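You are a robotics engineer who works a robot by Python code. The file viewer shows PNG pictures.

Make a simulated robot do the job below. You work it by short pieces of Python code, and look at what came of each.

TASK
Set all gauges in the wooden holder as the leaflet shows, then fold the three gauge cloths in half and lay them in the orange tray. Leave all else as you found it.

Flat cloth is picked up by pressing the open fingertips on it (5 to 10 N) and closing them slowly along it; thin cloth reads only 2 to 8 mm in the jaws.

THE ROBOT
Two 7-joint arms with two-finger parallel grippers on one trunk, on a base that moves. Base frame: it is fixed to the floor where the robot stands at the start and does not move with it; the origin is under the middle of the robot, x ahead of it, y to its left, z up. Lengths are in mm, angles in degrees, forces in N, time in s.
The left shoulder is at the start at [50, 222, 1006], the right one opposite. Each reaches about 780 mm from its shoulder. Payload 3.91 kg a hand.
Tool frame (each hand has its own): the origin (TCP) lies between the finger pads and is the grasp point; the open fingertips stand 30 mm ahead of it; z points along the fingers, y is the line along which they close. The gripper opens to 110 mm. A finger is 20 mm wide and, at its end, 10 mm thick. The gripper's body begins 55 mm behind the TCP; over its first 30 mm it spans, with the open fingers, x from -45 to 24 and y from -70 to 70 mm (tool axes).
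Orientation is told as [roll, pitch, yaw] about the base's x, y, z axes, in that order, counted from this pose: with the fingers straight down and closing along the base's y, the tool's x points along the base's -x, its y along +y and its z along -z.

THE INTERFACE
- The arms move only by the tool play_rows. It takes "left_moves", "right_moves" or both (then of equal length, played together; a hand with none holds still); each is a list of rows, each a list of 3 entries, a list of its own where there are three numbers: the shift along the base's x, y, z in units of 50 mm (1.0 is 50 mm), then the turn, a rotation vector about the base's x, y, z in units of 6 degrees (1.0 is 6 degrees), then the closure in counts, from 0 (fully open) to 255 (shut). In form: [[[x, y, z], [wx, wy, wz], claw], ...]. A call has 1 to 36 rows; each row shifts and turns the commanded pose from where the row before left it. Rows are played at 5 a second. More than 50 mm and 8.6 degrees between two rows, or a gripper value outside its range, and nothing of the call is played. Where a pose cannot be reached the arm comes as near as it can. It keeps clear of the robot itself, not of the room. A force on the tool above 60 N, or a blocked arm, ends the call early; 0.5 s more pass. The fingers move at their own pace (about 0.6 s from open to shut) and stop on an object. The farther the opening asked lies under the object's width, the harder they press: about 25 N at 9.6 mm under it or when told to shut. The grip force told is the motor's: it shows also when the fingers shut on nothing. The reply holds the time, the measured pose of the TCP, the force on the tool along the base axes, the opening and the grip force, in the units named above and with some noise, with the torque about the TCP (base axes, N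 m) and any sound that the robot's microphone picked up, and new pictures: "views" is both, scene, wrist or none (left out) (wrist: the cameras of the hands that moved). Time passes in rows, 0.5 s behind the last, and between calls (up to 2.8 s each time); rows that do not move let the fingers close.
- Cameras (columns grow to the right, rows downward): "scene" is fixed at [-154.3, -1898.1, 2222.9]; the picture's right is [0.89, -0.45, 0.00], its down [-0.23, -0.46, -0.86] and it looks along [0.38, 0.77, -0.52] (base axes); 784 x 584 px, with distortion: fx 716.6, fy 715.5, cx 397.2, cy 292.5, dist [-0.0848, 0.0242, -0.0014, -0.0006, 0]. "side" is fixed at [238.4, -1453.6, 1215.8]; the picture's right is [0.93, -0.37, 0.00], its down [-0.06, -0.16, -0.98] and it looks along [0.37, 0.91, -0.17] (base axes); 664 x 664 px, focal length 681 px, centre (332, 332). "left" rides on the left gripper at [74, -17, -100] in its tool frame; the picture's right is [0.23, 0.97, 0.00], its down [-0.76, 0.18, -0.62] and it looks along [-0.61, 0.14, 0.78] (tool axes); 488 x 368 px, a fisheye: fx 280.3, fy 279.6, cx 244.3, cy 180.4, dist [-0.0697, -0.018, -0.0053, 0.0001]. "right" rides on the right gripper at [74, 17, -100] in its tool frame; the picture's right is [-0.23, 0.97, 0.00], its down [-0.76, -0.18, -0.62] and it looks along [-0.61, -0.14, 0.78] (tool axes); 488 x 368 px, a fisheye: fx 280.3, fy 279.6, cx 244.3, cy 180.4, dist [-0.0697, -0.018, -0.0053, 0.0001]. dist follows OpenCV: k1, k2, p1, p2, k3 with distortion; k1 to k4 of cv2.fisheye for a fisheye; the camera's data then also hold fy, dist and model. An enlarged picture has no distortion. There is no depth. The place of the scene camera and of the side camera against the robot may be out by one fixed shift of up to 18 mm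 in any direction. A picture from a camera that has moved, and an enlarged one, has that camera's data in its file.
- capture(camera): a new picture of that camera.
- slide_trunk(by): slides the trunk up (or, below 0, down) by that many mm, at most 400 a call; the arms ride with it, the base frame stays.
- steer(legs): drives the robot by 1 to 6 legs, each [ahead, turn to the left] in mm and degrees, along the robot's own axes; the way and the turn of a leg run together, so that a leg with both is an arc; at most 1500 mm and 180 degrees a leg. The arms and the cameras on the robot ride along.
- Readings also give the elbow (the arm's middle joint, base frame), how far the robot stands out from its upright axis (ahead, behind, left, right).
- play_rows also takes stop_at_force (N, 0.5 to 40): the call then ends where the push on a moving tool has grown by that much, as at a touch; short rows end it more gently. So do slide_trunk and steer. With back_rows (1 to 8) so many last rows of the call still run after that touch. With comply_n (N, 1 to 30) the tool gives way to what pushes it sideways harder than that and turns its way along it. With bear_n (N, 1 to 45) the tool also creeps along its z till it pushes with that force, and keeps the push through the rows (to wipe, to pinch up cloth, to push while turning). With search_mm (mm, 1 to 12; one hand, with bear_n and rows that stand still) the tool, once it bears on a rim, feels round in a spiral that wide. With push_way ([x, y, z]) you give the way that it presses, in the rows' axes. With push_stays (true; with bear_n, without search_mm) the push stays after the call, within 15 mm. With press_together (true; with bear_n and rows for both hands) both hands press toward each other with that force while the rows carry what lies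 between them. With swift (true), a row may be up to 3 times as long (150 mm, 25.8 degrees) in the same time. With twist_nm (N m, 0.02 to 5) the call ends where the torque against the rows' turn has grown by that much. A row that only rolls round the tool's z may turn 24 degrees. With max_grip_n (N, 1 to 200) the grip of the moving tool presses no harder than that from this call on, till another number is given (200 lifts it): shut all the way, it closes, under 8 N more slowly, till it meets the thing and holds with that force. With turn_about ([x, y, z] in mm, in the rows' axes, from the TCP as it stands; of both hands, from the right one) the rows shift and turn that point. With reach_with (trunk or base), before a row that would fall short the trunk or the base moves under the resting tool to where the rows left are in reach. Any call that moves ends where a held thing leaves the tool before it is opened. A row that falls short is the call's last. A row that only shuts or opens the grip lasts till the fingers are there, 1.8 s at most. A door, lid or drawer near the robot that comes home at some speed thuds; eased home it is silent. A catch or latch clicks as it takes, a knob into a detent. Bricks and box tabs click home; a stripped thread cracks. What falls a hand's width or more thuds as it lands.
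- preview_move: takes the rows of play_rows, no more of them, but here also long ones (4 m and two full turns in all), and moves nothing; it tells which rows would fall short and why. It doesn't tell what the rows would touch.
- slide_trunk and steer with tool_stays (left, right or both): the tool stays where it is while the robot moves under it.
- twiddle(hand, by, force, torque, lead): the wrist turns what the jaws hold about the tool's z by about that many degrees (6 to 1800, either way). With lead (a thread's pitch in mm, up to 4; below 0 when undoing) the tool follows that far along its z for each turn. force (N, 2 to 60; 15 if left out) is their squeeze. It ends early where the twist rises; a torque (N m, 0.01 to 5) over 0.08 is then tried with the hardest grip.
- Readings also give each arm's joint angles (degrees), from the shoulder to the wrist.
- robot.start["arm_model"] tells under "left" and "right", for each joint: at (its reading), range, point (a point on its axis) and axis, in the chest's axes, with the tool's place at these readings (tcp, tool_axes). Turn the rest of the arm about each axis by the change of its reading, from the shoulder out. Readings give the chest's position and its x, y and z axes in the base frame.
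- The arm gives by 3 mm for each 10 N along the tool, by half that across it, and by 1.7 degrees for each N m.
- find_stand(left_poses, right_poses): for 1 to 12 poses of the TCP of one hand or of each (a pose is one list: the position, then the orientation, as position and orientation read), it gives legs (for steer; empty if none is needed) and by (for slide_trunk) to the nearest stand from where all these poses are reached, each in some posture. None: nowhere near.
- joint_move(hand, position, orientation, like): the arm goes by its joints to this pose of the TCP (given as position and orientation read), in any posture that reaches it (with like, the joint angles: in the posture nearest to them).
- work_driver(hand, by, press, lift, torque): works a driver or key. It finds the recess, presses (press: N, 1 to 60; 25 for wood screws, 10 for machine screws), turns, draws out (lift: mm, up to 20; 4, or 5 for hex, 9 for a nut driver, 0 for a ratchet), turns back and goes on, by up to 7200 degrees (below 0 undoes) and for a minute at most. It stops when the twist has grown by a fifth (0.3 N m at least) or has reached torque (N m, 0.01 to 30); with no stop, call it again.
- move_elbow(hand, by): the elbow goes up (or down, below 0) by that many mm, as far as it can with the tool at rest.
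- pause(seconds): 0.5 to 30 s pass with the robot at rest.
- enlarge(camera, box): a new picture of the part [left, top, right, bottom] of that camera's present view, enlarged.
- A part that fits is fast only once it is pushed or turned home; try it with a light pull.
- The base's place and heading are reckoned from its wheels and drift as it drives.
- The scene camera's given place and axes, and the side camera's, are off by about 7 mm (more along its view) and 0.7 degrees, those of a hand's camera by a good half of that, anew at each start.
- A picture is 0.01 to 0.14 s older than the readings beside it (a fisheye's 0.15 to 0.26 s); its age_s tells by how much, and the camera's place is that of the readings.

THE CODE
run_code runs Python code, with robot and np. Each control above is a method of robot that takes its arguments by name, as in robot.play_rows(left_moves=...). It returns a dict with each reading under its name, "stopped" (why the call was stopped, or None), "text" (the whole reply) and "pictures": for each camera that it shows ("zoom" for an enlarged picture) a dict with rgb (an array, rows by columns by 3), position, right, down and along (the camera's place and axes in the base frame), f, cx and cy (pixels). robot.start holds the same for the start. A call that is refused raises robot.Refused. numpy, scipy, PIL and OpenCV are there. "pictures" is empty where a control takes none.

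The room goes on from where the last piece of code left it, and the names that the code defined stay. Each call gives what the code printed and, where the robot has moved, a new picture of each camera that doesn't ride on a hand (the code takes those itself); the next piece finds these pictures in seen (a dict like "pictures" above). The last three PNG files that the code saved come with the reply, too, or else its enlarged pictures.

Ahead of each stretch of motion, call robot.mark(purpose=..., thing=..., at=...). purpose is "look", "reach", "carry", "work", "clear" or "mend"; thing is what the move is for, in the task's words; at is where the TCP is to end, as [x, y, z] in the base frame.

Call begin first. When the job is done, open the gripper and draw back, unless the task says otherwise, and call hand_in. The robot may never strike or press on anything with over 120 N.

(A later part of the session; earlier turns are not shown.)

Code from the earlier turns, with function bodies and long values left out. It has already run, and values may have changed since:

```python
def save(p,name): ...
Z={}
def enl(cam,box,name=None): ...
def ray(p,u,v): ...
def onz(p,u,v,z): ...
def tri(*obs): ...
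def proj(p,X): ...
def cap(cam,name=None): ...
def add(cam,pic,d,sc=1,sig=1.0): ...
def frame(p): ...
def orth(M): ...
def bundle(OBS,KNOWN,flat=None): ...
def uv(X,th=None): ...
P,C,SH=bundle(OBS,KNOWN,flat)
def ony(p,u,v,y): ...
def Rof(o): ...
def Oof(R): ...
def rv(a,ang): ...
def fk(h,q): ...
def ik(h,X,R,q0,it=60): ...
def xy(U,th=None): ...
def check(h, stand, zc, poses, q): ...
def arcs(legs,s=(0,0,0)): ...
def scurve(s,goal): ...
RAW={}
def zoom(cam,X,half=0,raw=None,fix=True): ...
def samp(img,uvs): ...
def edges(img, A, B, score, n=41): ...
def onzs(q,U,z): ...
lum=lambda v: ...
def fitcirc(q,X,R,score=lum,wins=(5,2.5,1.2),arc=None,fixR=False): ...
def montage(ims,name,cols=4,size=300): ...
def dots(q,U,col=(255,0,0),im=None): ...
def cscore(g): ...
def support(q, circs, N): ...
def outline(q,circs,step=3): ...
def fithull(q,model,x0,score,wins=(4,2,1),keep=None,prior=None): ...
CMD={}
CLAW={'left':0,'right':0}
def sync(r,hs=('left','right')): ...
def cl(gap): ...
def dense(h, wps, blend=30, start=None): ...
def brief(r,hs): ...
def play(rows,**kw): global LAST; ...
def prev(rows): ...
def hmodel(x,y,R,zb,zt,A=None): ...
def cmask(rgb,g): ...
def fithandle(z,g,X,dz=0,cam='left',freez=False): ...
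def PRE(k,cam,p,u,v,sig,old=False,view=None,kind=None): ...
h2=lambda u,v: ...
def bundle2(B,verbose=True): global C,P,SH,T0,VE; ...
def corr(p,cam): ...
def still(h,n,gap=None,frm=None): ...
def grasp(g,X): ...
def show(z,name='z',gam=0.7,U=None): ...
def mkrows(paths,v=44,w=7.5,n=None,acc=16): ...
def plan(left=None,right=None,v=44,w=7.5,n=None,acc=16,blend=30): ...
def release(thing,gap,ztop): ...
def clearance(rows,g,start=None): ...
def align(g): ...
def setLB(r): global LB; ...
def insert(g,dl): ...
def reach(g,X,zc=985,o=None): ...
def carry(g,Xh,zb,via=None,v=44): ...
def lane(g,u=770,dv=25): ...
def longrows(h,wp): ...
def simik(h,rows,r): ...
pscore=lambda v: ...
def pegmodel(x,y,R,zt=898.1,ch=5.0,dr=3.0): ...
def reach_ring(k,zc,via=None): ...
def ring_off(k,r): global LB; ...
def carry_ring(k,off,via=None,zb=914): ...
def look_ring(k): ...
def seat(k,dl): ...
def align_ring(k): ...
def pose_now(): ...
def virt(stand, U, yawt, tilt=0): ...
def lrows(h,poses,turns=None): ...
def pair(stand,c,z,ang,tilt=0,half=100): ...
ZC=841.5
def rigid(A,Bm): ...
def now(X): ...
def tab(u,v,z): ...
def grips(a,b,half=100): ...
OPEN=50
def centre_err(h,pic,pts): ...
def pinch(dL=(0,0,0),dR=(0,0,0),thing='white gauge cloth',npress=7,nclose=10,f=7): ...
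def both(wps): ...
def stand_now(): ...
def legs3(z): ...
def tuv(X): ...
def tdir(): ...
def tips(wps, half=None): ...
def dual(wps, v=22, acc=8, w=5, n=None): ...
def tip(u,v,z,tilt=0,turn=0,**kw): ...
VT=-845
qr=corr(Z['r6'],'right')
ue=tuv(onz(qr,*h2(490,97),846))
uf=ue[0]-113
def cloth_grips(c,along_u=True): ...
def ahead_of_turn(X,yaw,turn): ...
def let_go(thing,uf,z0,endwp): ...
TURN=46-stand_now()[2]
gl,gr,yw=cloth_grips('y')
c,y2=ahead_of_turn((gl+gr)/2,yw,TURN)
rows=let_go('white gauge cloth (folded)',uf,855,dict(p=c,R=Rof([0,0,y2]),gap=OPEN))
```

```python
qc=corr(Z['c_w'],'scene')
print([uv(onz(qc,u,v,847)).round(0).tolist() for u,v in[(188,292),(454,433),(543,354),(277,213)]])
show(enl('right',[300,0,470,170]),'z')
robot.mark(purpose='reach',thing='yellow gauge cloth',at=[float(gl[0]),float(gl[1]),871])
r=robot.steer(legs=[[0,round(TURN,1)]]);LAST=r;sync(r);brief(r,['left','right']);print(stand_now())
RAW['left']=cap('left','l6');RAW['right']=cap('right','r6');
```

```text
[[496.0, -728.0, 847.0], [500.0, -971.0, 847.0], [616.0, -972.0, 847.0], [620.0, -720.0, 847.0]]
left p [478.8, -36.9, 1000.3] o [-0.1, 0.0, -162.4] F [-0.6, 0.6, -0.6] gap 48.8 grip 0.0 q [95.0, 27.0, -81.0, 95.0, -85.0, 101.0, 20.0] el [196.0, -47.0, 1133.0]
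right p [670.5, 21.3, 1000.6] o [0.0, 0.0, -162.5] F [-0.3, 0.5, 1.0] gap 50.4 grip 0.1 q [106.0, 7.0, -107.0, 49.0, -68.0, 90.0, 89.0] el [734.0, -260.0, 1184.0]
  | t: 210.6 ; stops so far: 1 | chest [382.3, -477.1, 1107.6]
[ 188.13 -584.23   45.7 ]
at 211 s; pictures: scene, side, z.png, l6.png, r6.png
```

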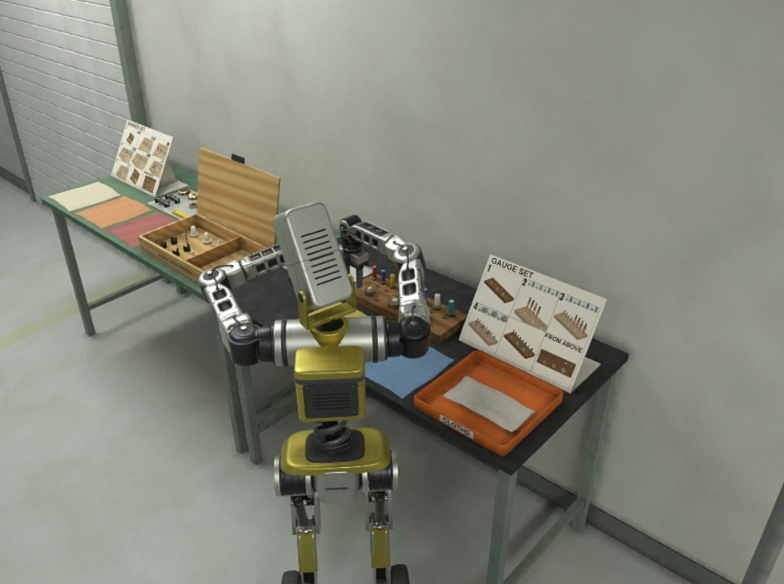

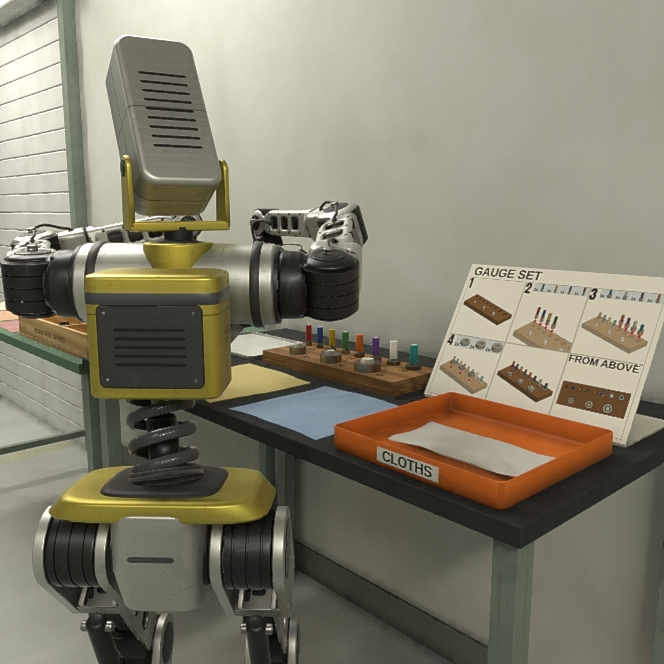

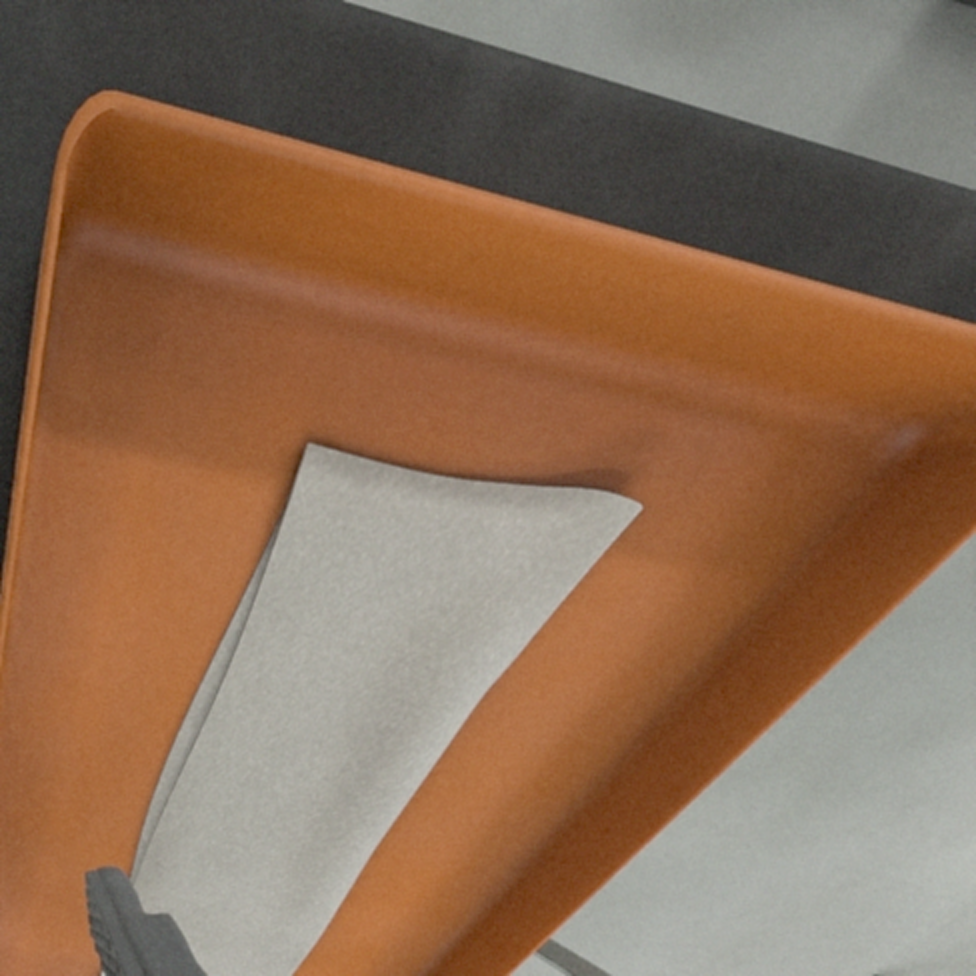

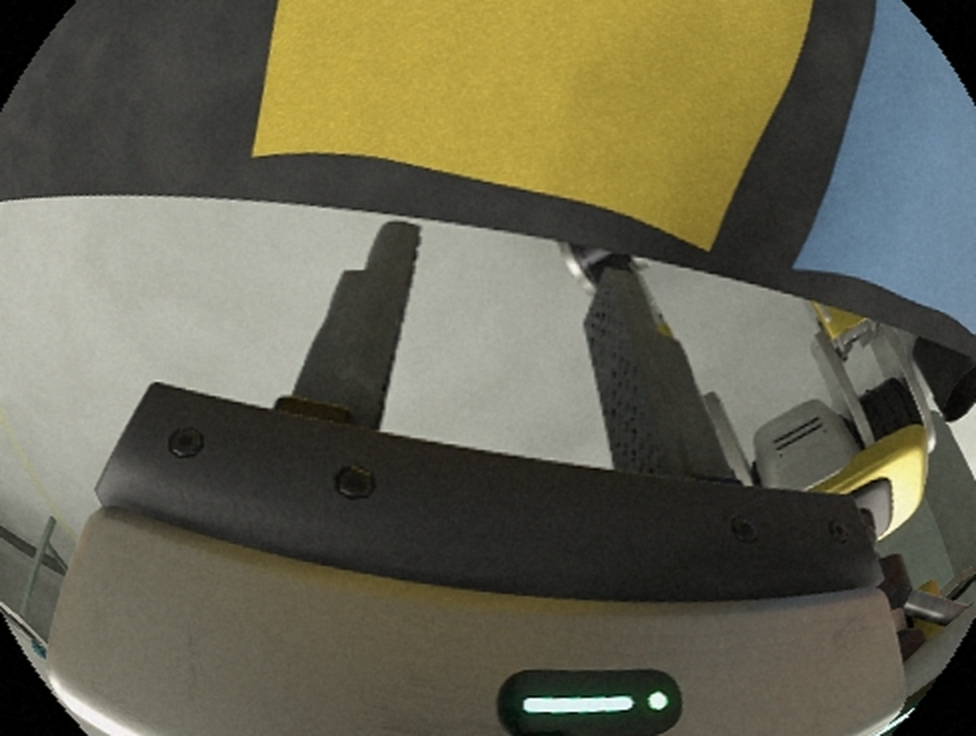

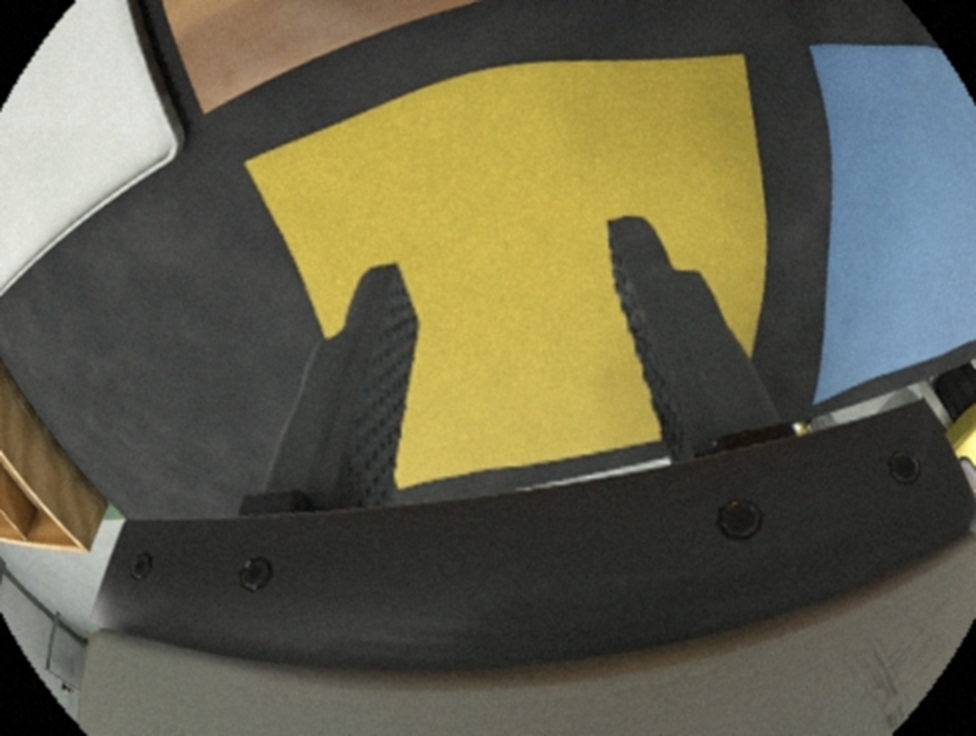

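```python
ql,qr=corr(Z['l6'],'left'),corr(Z['r6'],'right')
M={k:onz(q,*h2(u,v),ZC) for k,q,u,v in [('yFL',ql,252,157),('yFR',ql,709,251),('bFL',ql,793,268),('yBL',qr,245,162),('yBR',qr,745,54),('bBL',qr,809,45)]}
for k in M: print(k,tuv(M[k])-uv(P[k]))
DR=rigid([P[k] for k in M],list(M.values()));print(stand_now())
gl,gr,yw=grips((M['yFL']+M['yFR'])/2,(M['yBL']+M['yBR'])/2);print(gl,gr,yw,CMD['left'][0],CMD['right'][0])
def descend(gl,gr,yw,thing,z=878):
    robot.mark(purpose='reach',thing=thing,at=[float(gl[0]),float(gl[1]),871])
    rows=plan(left=[dict(p=[gl[0],gl[1],z],o=[0,0,yw],gap=OPEN)],right=[dict(p=[gr[0],gr[1],z],o=[0,0,yw],gap=OPEN)],v=36,acc=12)
    assert 'every row' in prev(rows)['text'];return play(rows)
def pinch(thing,npress=6,f=7):
    p=CMD['left'][0];robot.mark(purpose='work',thing=thing,at=[float(p[0]),float(p[1]),871])
    rows={h:still(h,npress)+[[[0,0,0],[0,0,0],cl(x)] for x in(44,38,32,26,20,14,0,0)] for h in('left','right')}
    return play(rows,bear_n=f)
descend(gl,gr,yw,'yellow gauge cloth');r=pinch('yellow gauge cloth')
RAW['left']=cap('left','l6');RAW['right']=cap('right','r6');
```

```text
yFL [ 1.1   1.9  -0.05]
yFR [0.55 0.39 0.24]
bFL [1.5  1.58 0.14]
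yBL [ 3.63 -0.71 -0.04]
yBR [ 3.21 -0.77 -0.17]
bBL [2.19 1.24 0.05]
drift 0.24 res [1.81 1.45 0.57 1.35 1.73 1.18]
[ 187.13 -585.98   45.89]
[478.84 -35.75 841.5 ] [670.03  22.94 841.5 ] 197.06629414192312 [ 478.8  -36.9 1000.3] [ 670.5   21.3 1000.6]
6 rows: every row is in reach
left p [478.7, -35.6, 877.6] o [-0.1, -0.1, -162.9] F [0.7, 0.7, -0.1] gap 48.8 grip 0.0 q [83.0, 28.0, -88.0, 97.0, -97.0, 89.0, 19.0] el [191.0, -48.0, 1073.0]
right p [669.6, 23.3, 877.9] o [0.1, 0.0, -162.9] F [-0.2, -0.4, 2.3] gap 50.4 grip 0.1 q [94.0, 7.0, -110.0, 50.0, -74.0, 78.0, 91.0] el [738.0, -251.0, 1123.0]
  | t: 212.3 ; left joints allow a turn about the tool's z of: [190.0, -150.0] ; right joints allow a turn about the tool's z of: [80.0, -260.0] ; stops so far: 1 | chest [382.1, -477.1, 1107.6]
left p [479.2, -36.0, 872.0] o [0.1, 0.1, -163.1] F [0.4, -1.2, 8.2] gap 2.5 grip 23.3 q [82.0, 28.0, -88.0, 96.0, -97.0, 89.0, 18.0] el [191.0, -48.0, 1070.0]
right p [669.4, 22.5, 871.5] o [-0.2, 0.2, -162.9] F [-0.2, -0.6, 6.5] gap 2.3 grip 24.5 q [94.0, 7.0, -111.0, 50.0, -74.0, 77.0, 91.0] el [738.0, -251.0, 1120.0]
  | t: 216.1 ; left joints allow a turn about the tool's z of: [190.0, -150.0] ; right joints allow a turn about the tool's z of: [80.0, -260.0] ; stops so far: 1 | chest [381.9, -477.9, 1107.6]
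at 216 s; pictures: scene, side, l6.png, r6.png
```

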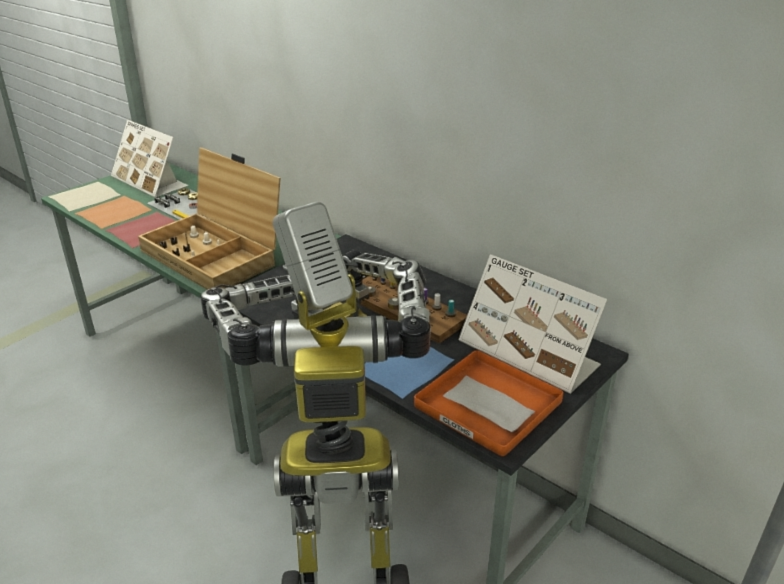

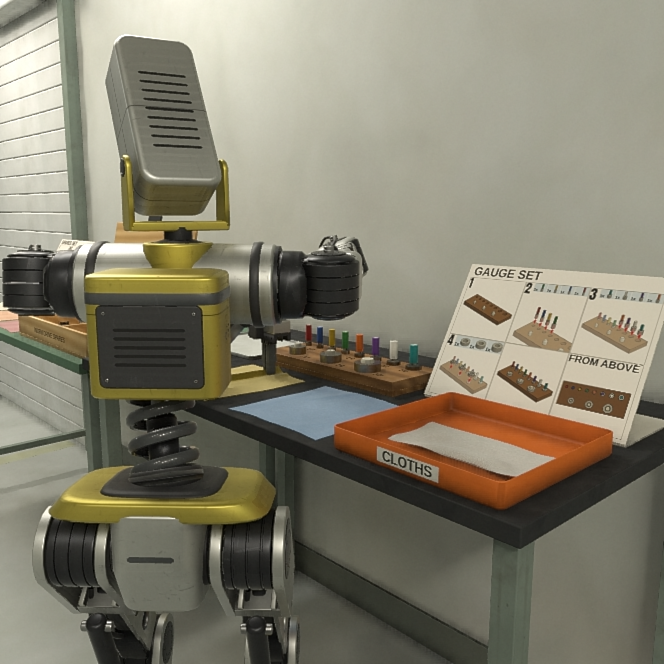

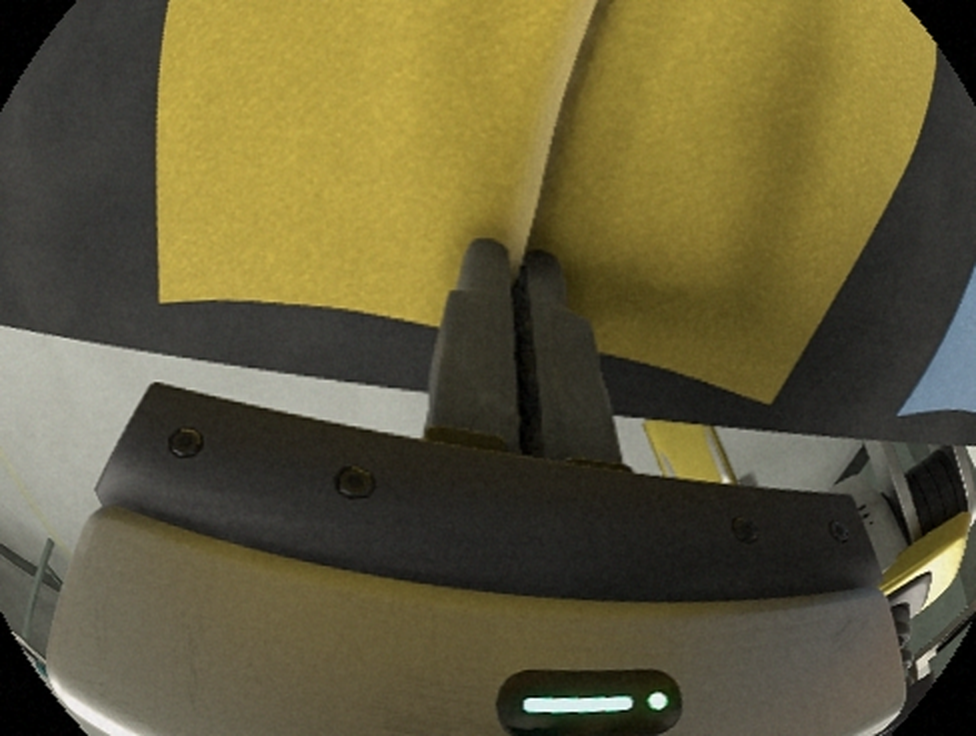

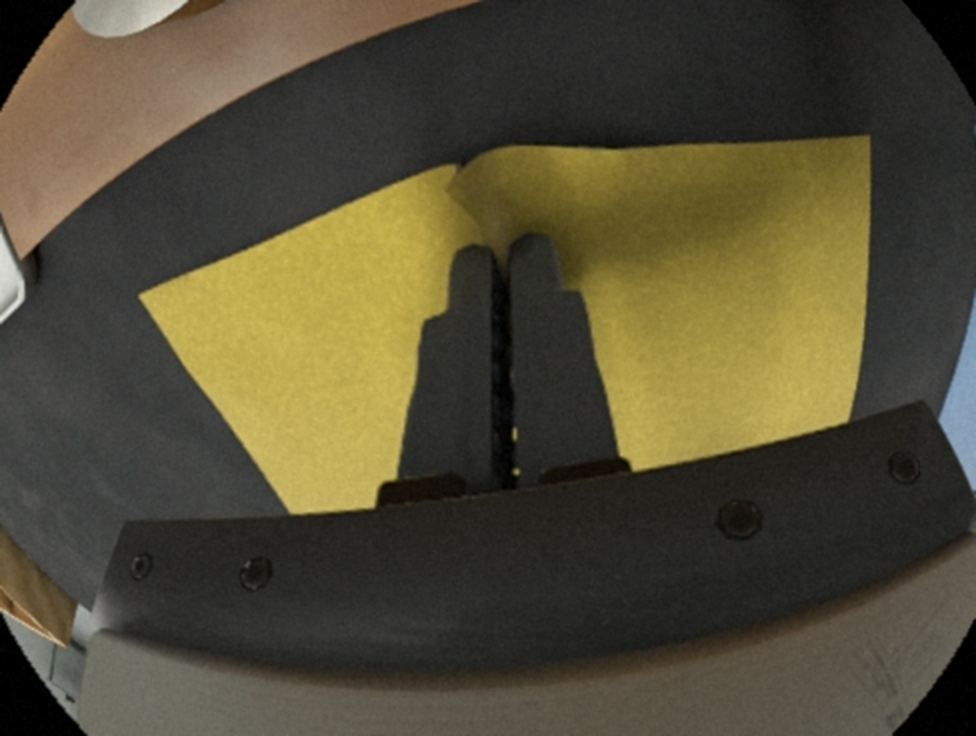

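```python
def mid_pose():
    (pl,Rl),(pr,Rr)=CMD['left'],CMD['right'];x=(pr-pl)/np.linalg.norm(pr-pl);z=(Rl[:,2]+Rr[:,2]);z-=x*(x@z);z/=np.linalg.norm(z)
    return (pl+pr)/2,np.stack([x,np.cross(z,x),z],1)
c,Rc=mid_pose();ch,hd=pose_now();back=-np.array([np.cos(np.radians(hd)),np.sin(np.radians(hd)),0])
e=c+back*75+[0,0,186]
robot.mark(purpose='work',thing='yellow gauge cloth (fold in half)',at=[float(x) for x in e-100*Rc[:,0]])
rows=dual([dict(p=c+[0,0,150],b=40),dict(p=e,R=Rc)],v=22);assert 'every row' in prev(rows)['text']
r=play(rows);assert not r['stopped'] and min(r['left_finger_gap'],r['right_finger_gap'])>1.5
robot.mark(purpose='carry',thing='yellow gauge cloth (folded)',at=[float(x) for x in tab(542,-745,886)])
r=robot.steer(legs=[[0,-66]]);LAST=r;sync(r);brief(r,['left','right']);print(stand_now())
RAW['left']=cap('left','l6');RAW['right']=cap('right','r6');enl('side',[250,180,620,520],'s_w');
```

```text
13 rows: every row is in reach
left p [449.1, -104.5, 1054.2] o [0.1, -0.1, -163.1] F [0.2, 0.2, -0.4] gap 2.5 grip 23.2 q [106.0, 31.0, -82.0, 109.0, -71.0, 101.0, 30.0] el [171.0, -57.0, 1184.0]
right p [640.2, -46.6, 1054.3] o [0.0, 0.0, -163.0] F [0.2, 0.3, 0.0] gap 2.3 grip 24.4 q [115.0, 17.0, -103.0, 74.0, -66.0, 92.0, 104.0] el [774.0, -302.0, 1225.0]
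  | t: 219.2 ; left joints allow a turn about the tool's z of: [200.0, -180.0] ; right joints allow a turn about the tool's z of: [70.0, -280.0] ; stops so far: 1 | chest [382.2, -477.0, 1107.7]
left p [748.4, -382.4, 1054.1] o [0.2, 0.0, 131.6] F [0.6, -0.5, -1.0] gap 2.5 grip 24.1 q [106.0, 31.0, -82.0, 109.0, -71.0, 101.0, 31.0] el [676.0, -110.0, 1184.0]
right p [881.0, -531.7, 1054.5] o [0.0, 0.0, 131.8] F [-0.6, 0.4, 0.1] gap 2.3 grip 25.3 q [115.0, 17.0, -103.0, 74.0, -66.0, 92.0, 104.0] el [705.0, -760.0, 1225.0]
  | t: 222.5 ; stops so far: 1 | chest [382.2, -476.9, 1107.7]
[ 187.11 -585.76  -19.43]
at 224 s; pictures: scene, side, l6.png, r6.png, s_w.png
```

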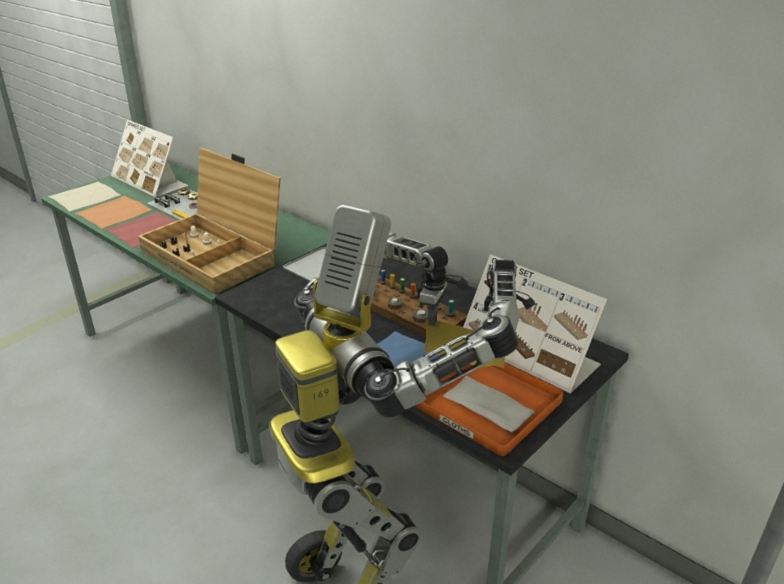

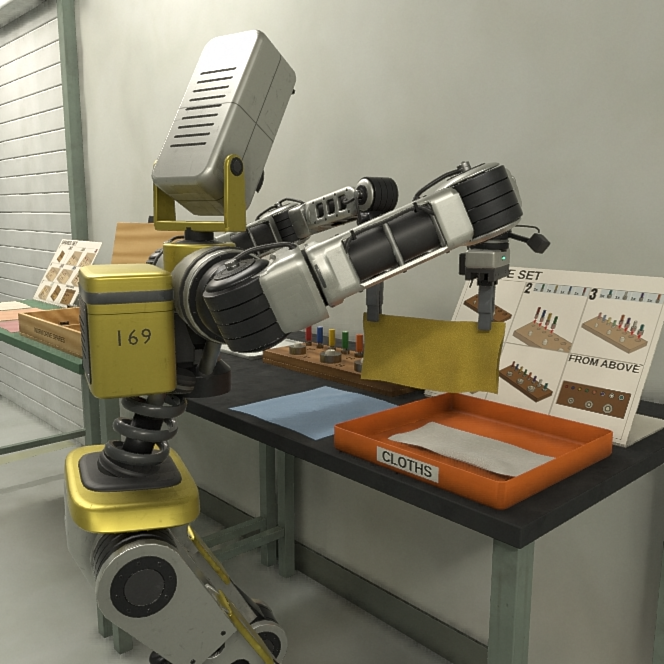

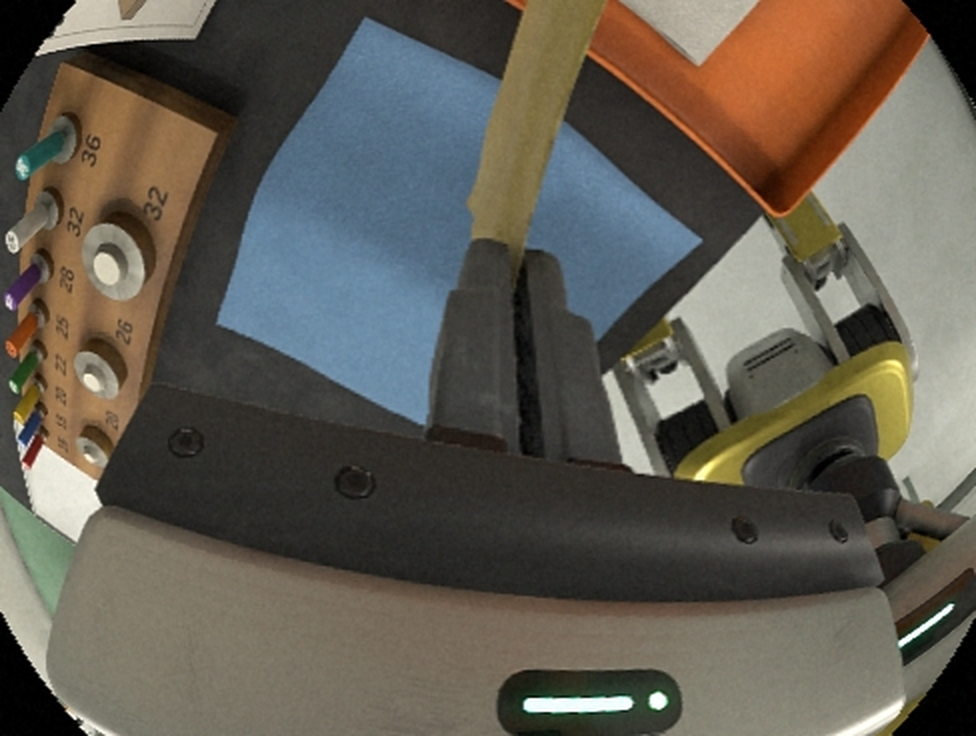

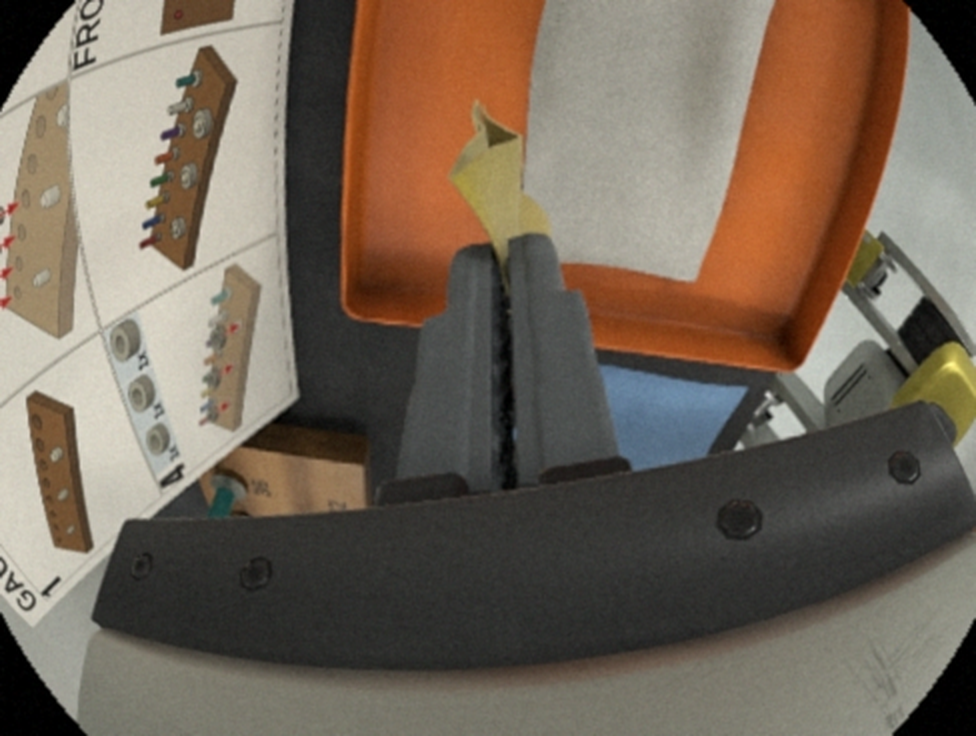

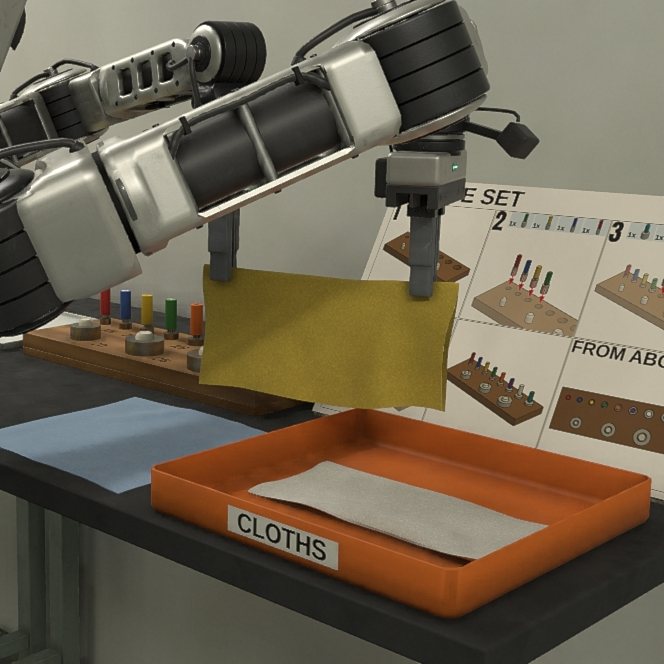

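```python
ql,qr=corr(Z['l6'],'left'),corr(Z['r6'],'right')
M={k:onz(q,*h2(u,v),ZC) for k,q,u,v in [('bBR',ql,365,17),('bBL',ql,217,323),('bFR',ql,702,239)]}
for k in M: print(k,tuv(M[k])-uv(P[k]))
DR=rigid([P[k] for k in M],list(M.values()));print(stand_now())
for n,q,u,v in [('left edge',qr,600,348),('left edge',ql,700,158),('back edge',qr,346,130)]: print(n,tuv(onz(q,*h2(u,v),877)))
def hang(pic,pts):
    qs=corr(Z[pic],'side');pl,pr=[DR[0].T@(CMD[h][0]-DR[1]) for h in('left','right')];n=np.cross(pr-pl,[0,0,1]);n/=np.linalg.norm(n)
    for nm,u,v in pts:
        o,d=ray(qs,u,v);X=o+d*((pl-o)@n)/(d@n);print(nm,round((X-pl)@(pr-pl)/200),round(X[2]-pl[2]+30),end='; ')
hang('s_w',[('tipL',223,281),('tipR',421,297),('botL',200,384),('botM',325,406),('botR',444,411)]);print()
VT=-846
rows=dual([tip(684,VT,1012,22,b=22),tip(685,VT,960,25,b=8),tip(648,VT,954,25,b=12),tip(625,VT,932,25)]);assert 'every row' in prev(rows)['text']
r=play(rows)
RAW['right']=cap('right','r6');enl('side',[330,250,620,520],'s_w');show(enl('right',[170,20,320,170]),'z')
```

```text
bBR [-1.45 -4.53  0.21]
bBL [ 0.61 -3.95  0.05]
bFR [-0.54 -2.52 -0.06]
drift -0.14 res [0.53 0.26 0.48]
[ 187.74 -584.7   -19.05]
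left edge [ 556.63 -685.78  877.  ]
left edge [ 471.28 -682.    877.  ]
back edge [ 713.28 -802.05  877.  ]
tipL 1 -2; tipR 199 -2; botL -23 -110; botM 110 -117; botR 225 -108; 
18 rows: every row is in reach
left p [836.4, -479.7, 959.1] o [-25.0, -0.2, 110.6] F [0.0, -0.3, 0.3] gap 2.5 grip 23.0 q [100.0, 8.0, -96.0, 96.0, -104.0, 91.0, 17.0] el [719.0, -224.0, 1158.0]
right p [905.9, -665.8, 959.3] o [-25.1, 0.1, 110.9] F [1.3, 2.8, 2.4] gap 2.3 grip 24.9 q [110.0, 50.0, -112.0, 104.0, -94.0, 60.0, 126.0] el [640.0, -908.0, 1172.0]
  | t: 227.9 ; left joints allow a turn about the tool's z of: [190.0, -160.0] ; right joints allow a turn about the tool's z of: [40.0, -290.0] ; stops so far: 1 | chest [382.2, -477.1, 1108.0]
at 228 s; pictures: scene, side, r6.png, s_w.png, z.png
```

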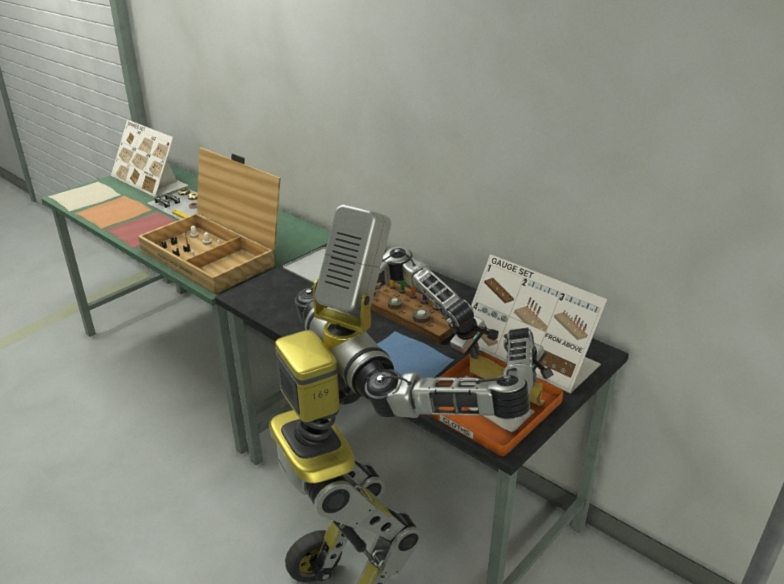

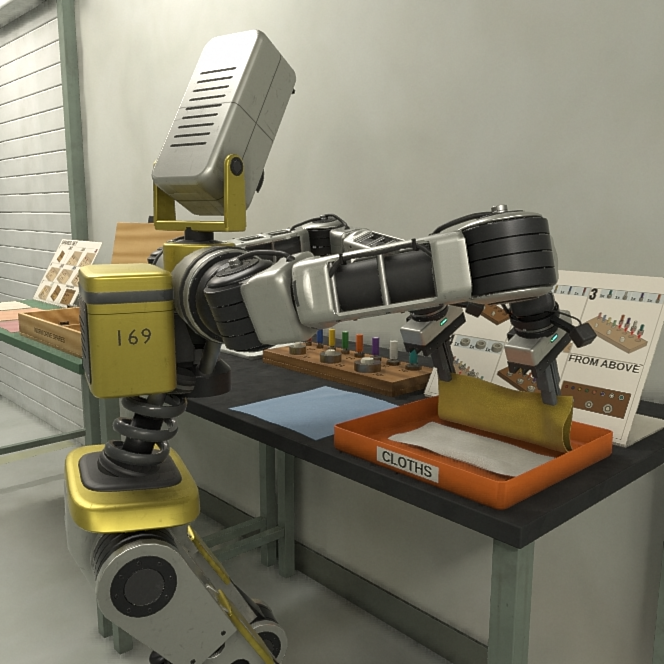

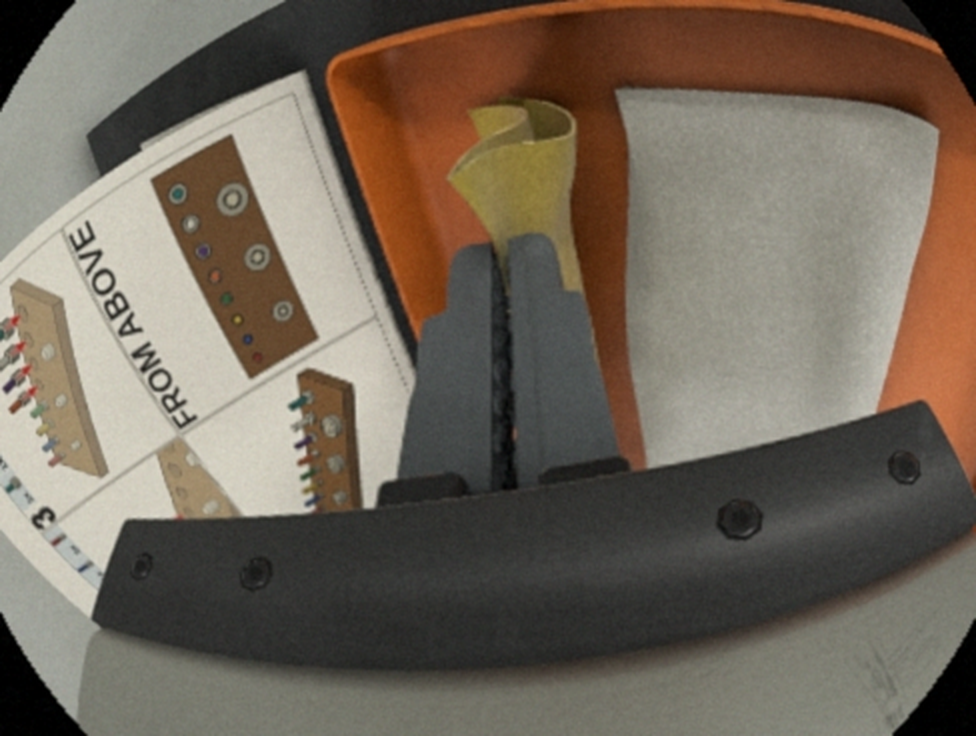

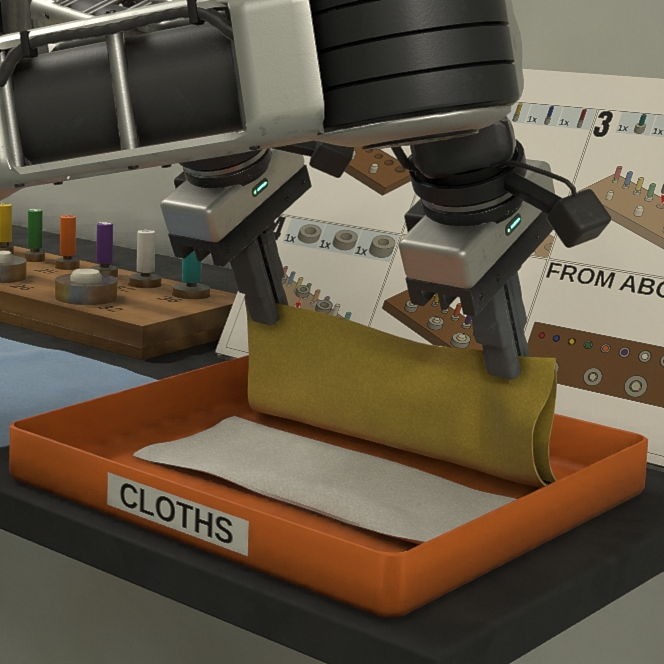

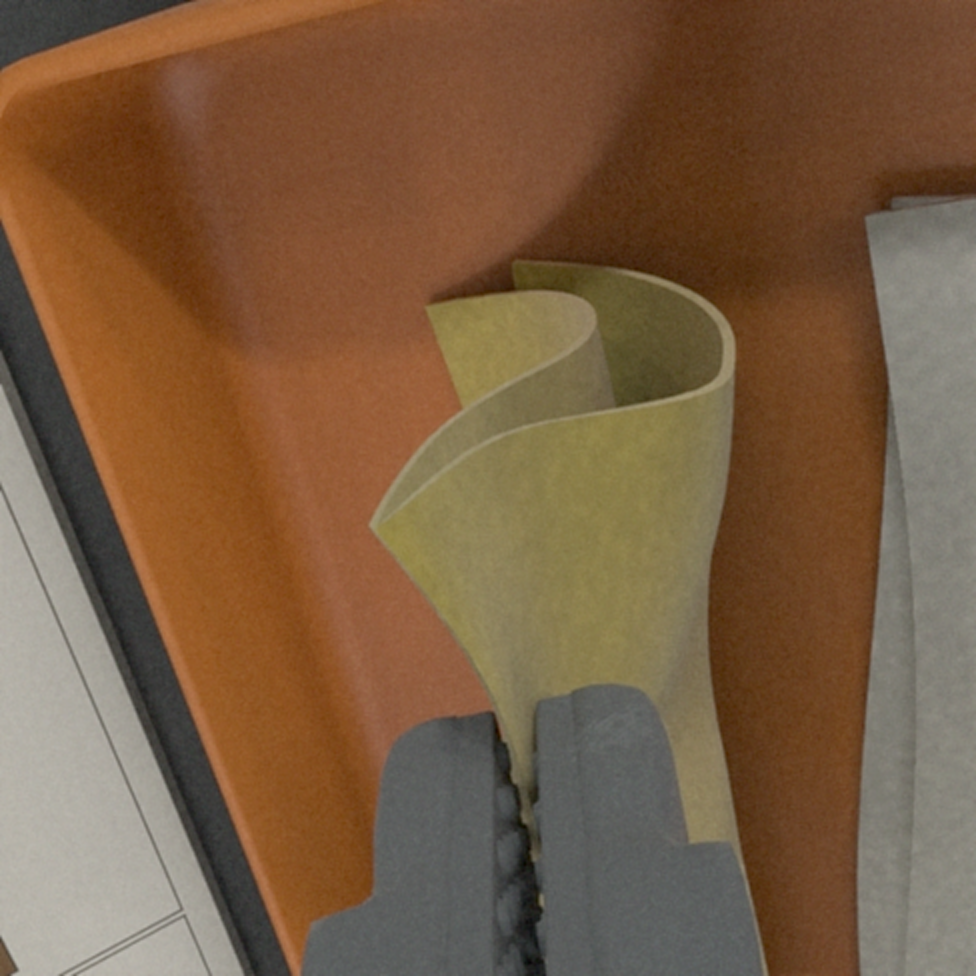

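```python
qr=corr(Z['r6'],'right');ue=tuv(onz(qr,*h2(500,97),845));print(ue,tuv(onz(qr,*h2(468,110),850)))
uf=ue[0]-115
robot.mark(purpose='carry',thing='yellow gauge cloth (folded)',at=[float(x) for x in tips([dict(t=(uf,VT,859),tilt=25)])['left'][0]['p']])
rows=dual([tip(uf+14,VT,878,25,b=20),tip(uf,VT,859,25)],v=14);assert 'every row' in prev(rows)['text']
r=play(rows)
RAW['right']=cap('right','r6');enl('side',[330,280,620,520],'s_w');show(enl('right',[100,10,330,190]),'z')
```

```text
[ 660.95 -971.44  845.  ] [ 673.27 -968.72  850.  ]
9 rows: every row is in reach
left p [762.0, -506.6, 886.3] o [-25.0, -0.2, 110.6] F [0.0, -0.4, -0.2] gap 2.5 grip 23.6 q [94.0, 2.0, -102.0, 105.0, -111.0, 91.0, 34.0] el [724.0, -256.0, 1121.0]
right p [832.4, -693.2, 886.2] o [-25.1, 0.1, 111.0] F [1.3, 2.3, 2.0] gap 2.3 grip 24.8 q [106.0, 62.0, -119.0, 121.0, -110.0, 55.0, 136.0] el [597.0, -948.0, 1140.0]
  | t: 230.2 ; left joints allow a turn about the tool's z of: [210.0, -150.0] ; right joints allow a turn about the tool's z of: [40.0, -310.0] ; stops so far: 1 | chest [382.2, -477.0, 1106.8]
at 230 s; pictures: scene, side, r6.png, s_w.png, z.png
```

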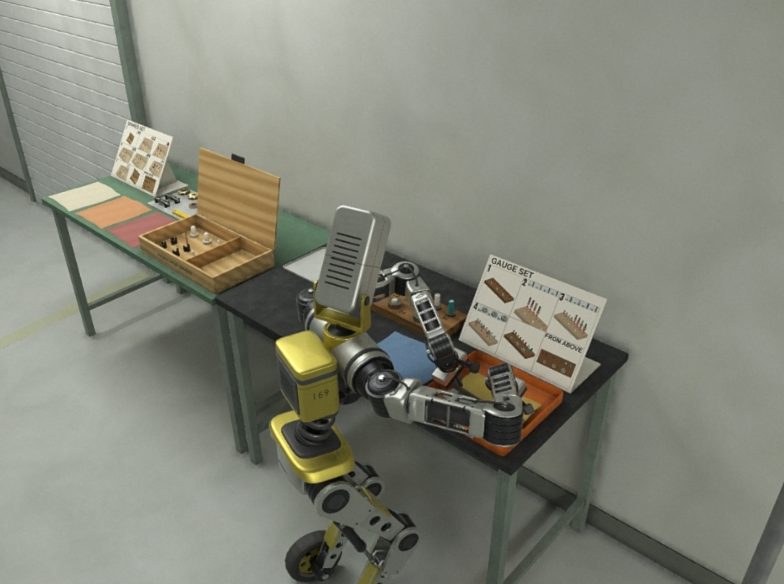

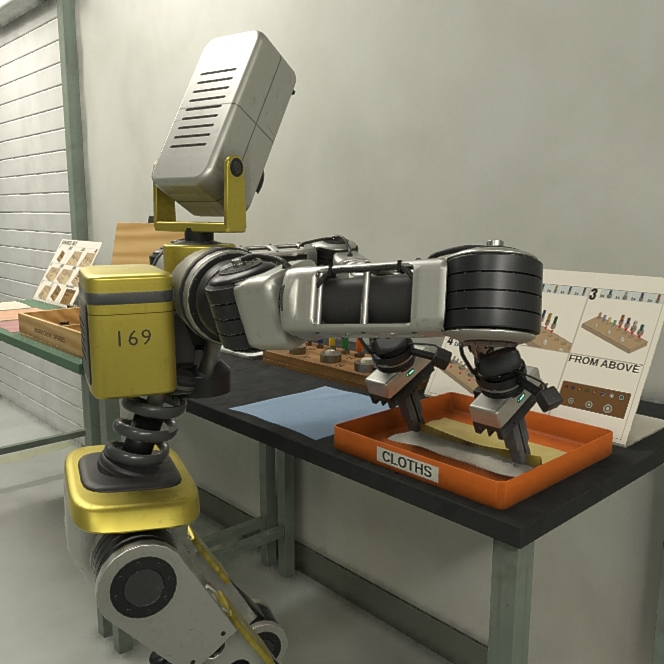

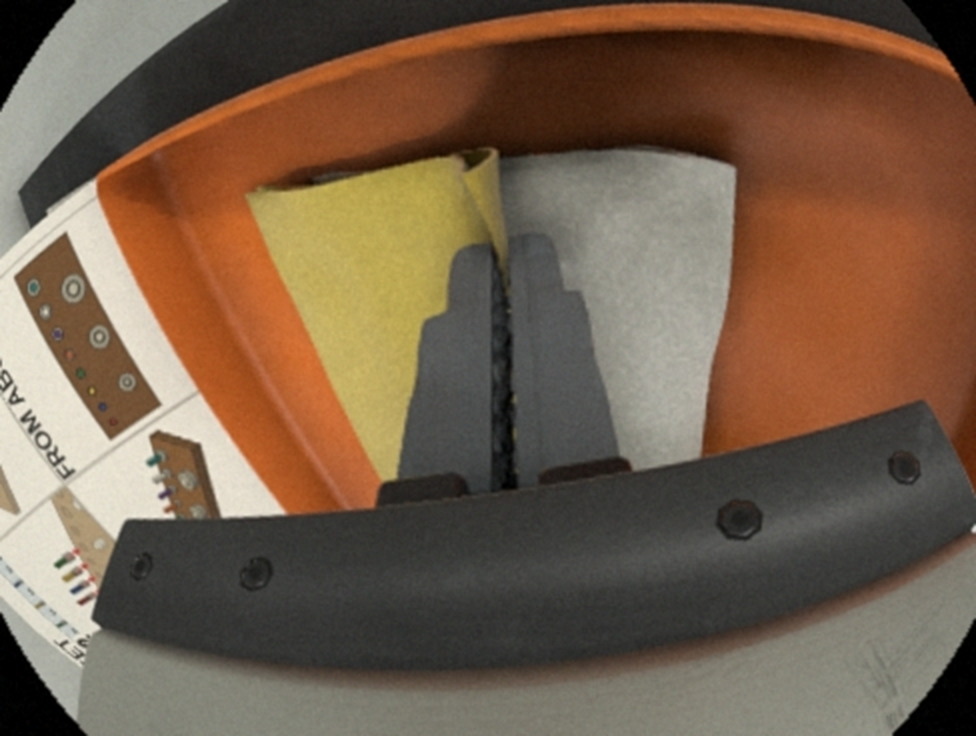

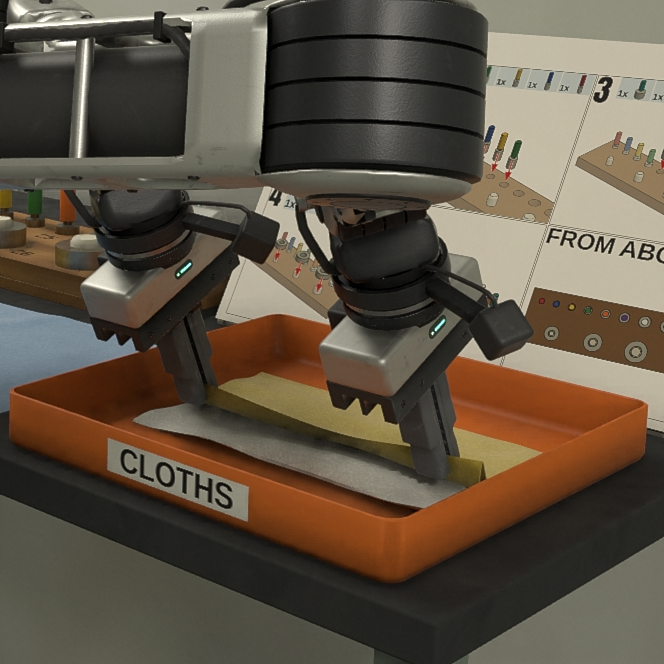

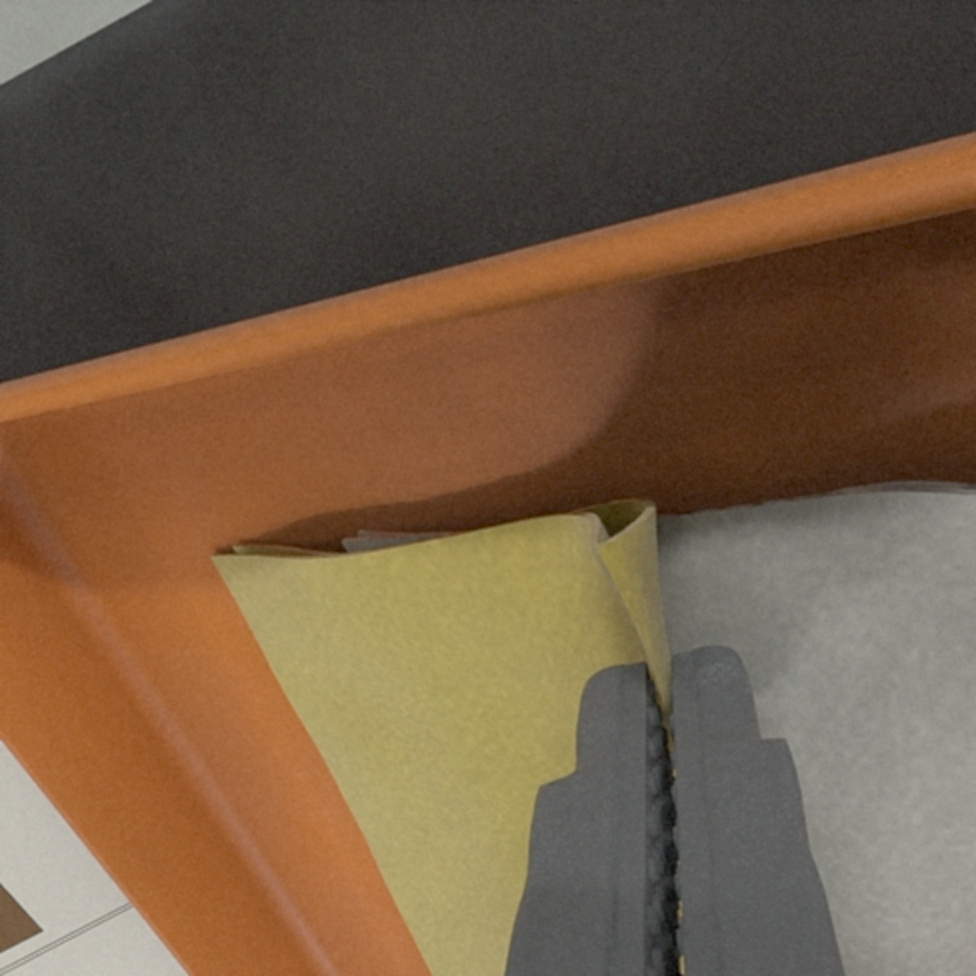

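```python
def let_go(thing,uf,z0,more):
    e=more[-1];robot.mark(purpose='clear',thing=thing,at=[float(x) for x in e['p']-100*e['R'][:,0]])
    r1=dual([tip(uf-1.5,VT,z0+3,25)],n=2)
    for h in r1:
        for row in r1[h]: row[2]=cl(20)
    keep=dict(CMD),dict(CLAW)
    for h in r1: CMD[h]=(CMD[h][0]+sum(np.array(a)*50 for a,b,c in r1[h]),CMD[h][1]);CLAW[h]=cl(20)
    r2=dual([tip(uf-24,VT,z0+19,25,b=12,gap=20)]+more,v=30,acc=12,w=7)
    CMD.update(keep[0]);CLAW.update(keep[1])
    return {h:r1[h]+r2[h] for h in r1}
rows=let_go('yellow gauge cloth (folded)',uf,859,[tip(uf-28,VT+10,925,15,gap=26)]);assert 'every row' in prev(rows)['text']
r=play(rows)
gl,gr,yw=cloth_grips('b',False);print(tuv(gl),tuv(gr),yw-tdir());c=(gl+gr)/2;Rb=Rof([0,0,yw])
robot.mark(purpose='reach',thing='blue gauge cloth',at=[float(gl[0]),float(gl[1]),871])
rows=dual([tip(530,-600,935,0,b=70,gap=OPEN),dict(p=[c[0],c[1],935],R=Rb,b=45,gap=OPEN),dict(p=[c[0],c[1],879],R=Rb,gap=OPEN)],v=40,acc=14,w=7)
for h in rows: rows[h]+=still(h,1,frm=cl(OPEN))
assert 'every row' in prev(rows)['text']
r=play(rows)
RAW['left']=cap('left','l6');RAW['right']=cap('right','r6');enl('side',[330,330,620,520],'s_w');
```

```text
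7 rows: every row is in reach
left p [737.3, -505.6, 954.9] o [-15.1, 0.1, 110.5] F [1.0, 0.6, 0.3] gap 24.3 grip 0.1 q [97.0, 6.0, -90.0, 108.0, -96.0, 96.0, 30.0] el [722.0, -235.0, 1145.0]
right p [807.9, -692.2, 954.6] o [-15.0, 0.0, 110.9] F [-0.4, 0.8, 0.0] gap 26.2 grip 0.1 q [116.0, 60.0, -114.0, 120.0, -90.0, 71.0, 130.0] el [595.0, -943.0, 1171.0]
  | t: 232.1 ; left joints allow a turn about the tool's z of: [200.0, -140.0] ; right joints allow a turn about the tool's z of: [40.0, -300.0] ; stops so far: 1 | chest [382.2, -477.1, 1107.9]
[ 533.41 -415.44  841.41] [ 537.5  -615.4   841.42] 91.17156392541845
14 rows: every row is in reach
left p [646.0, -196.8, 878.5] o [0.0, -0.1, 111.9] F [0.0, -0.2, 0.6] gap 48.5 grip 0.0 q [81.0, 81.0, -90.0, 142.0, -98.0, 85.0, -9.0] el [483.0, 39.0, 1096.0]
right p [720.7, -382.1, 878.4] o [-0.1, 0.0, 111.7] F [0.3, -0.9, 2.4] gap 48.5 grip 0.1 q [103.0, -4.0, -110.0, 95.0, -78.0, 69.0, 164.0] el [727.0, -653.0, 1168.0]
  | t: 235.1 ; left joints allow a turn about the tool's z of: [160.0, -180.0] ; right joints allow a turn about the tool's z of: [10.0, -330.0] ; stops so far: 1 | chest [382.2, -477.1, 1107.0]
at 235 s; pictures: scene, side, l6.png, r6.png, s_w.png
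```

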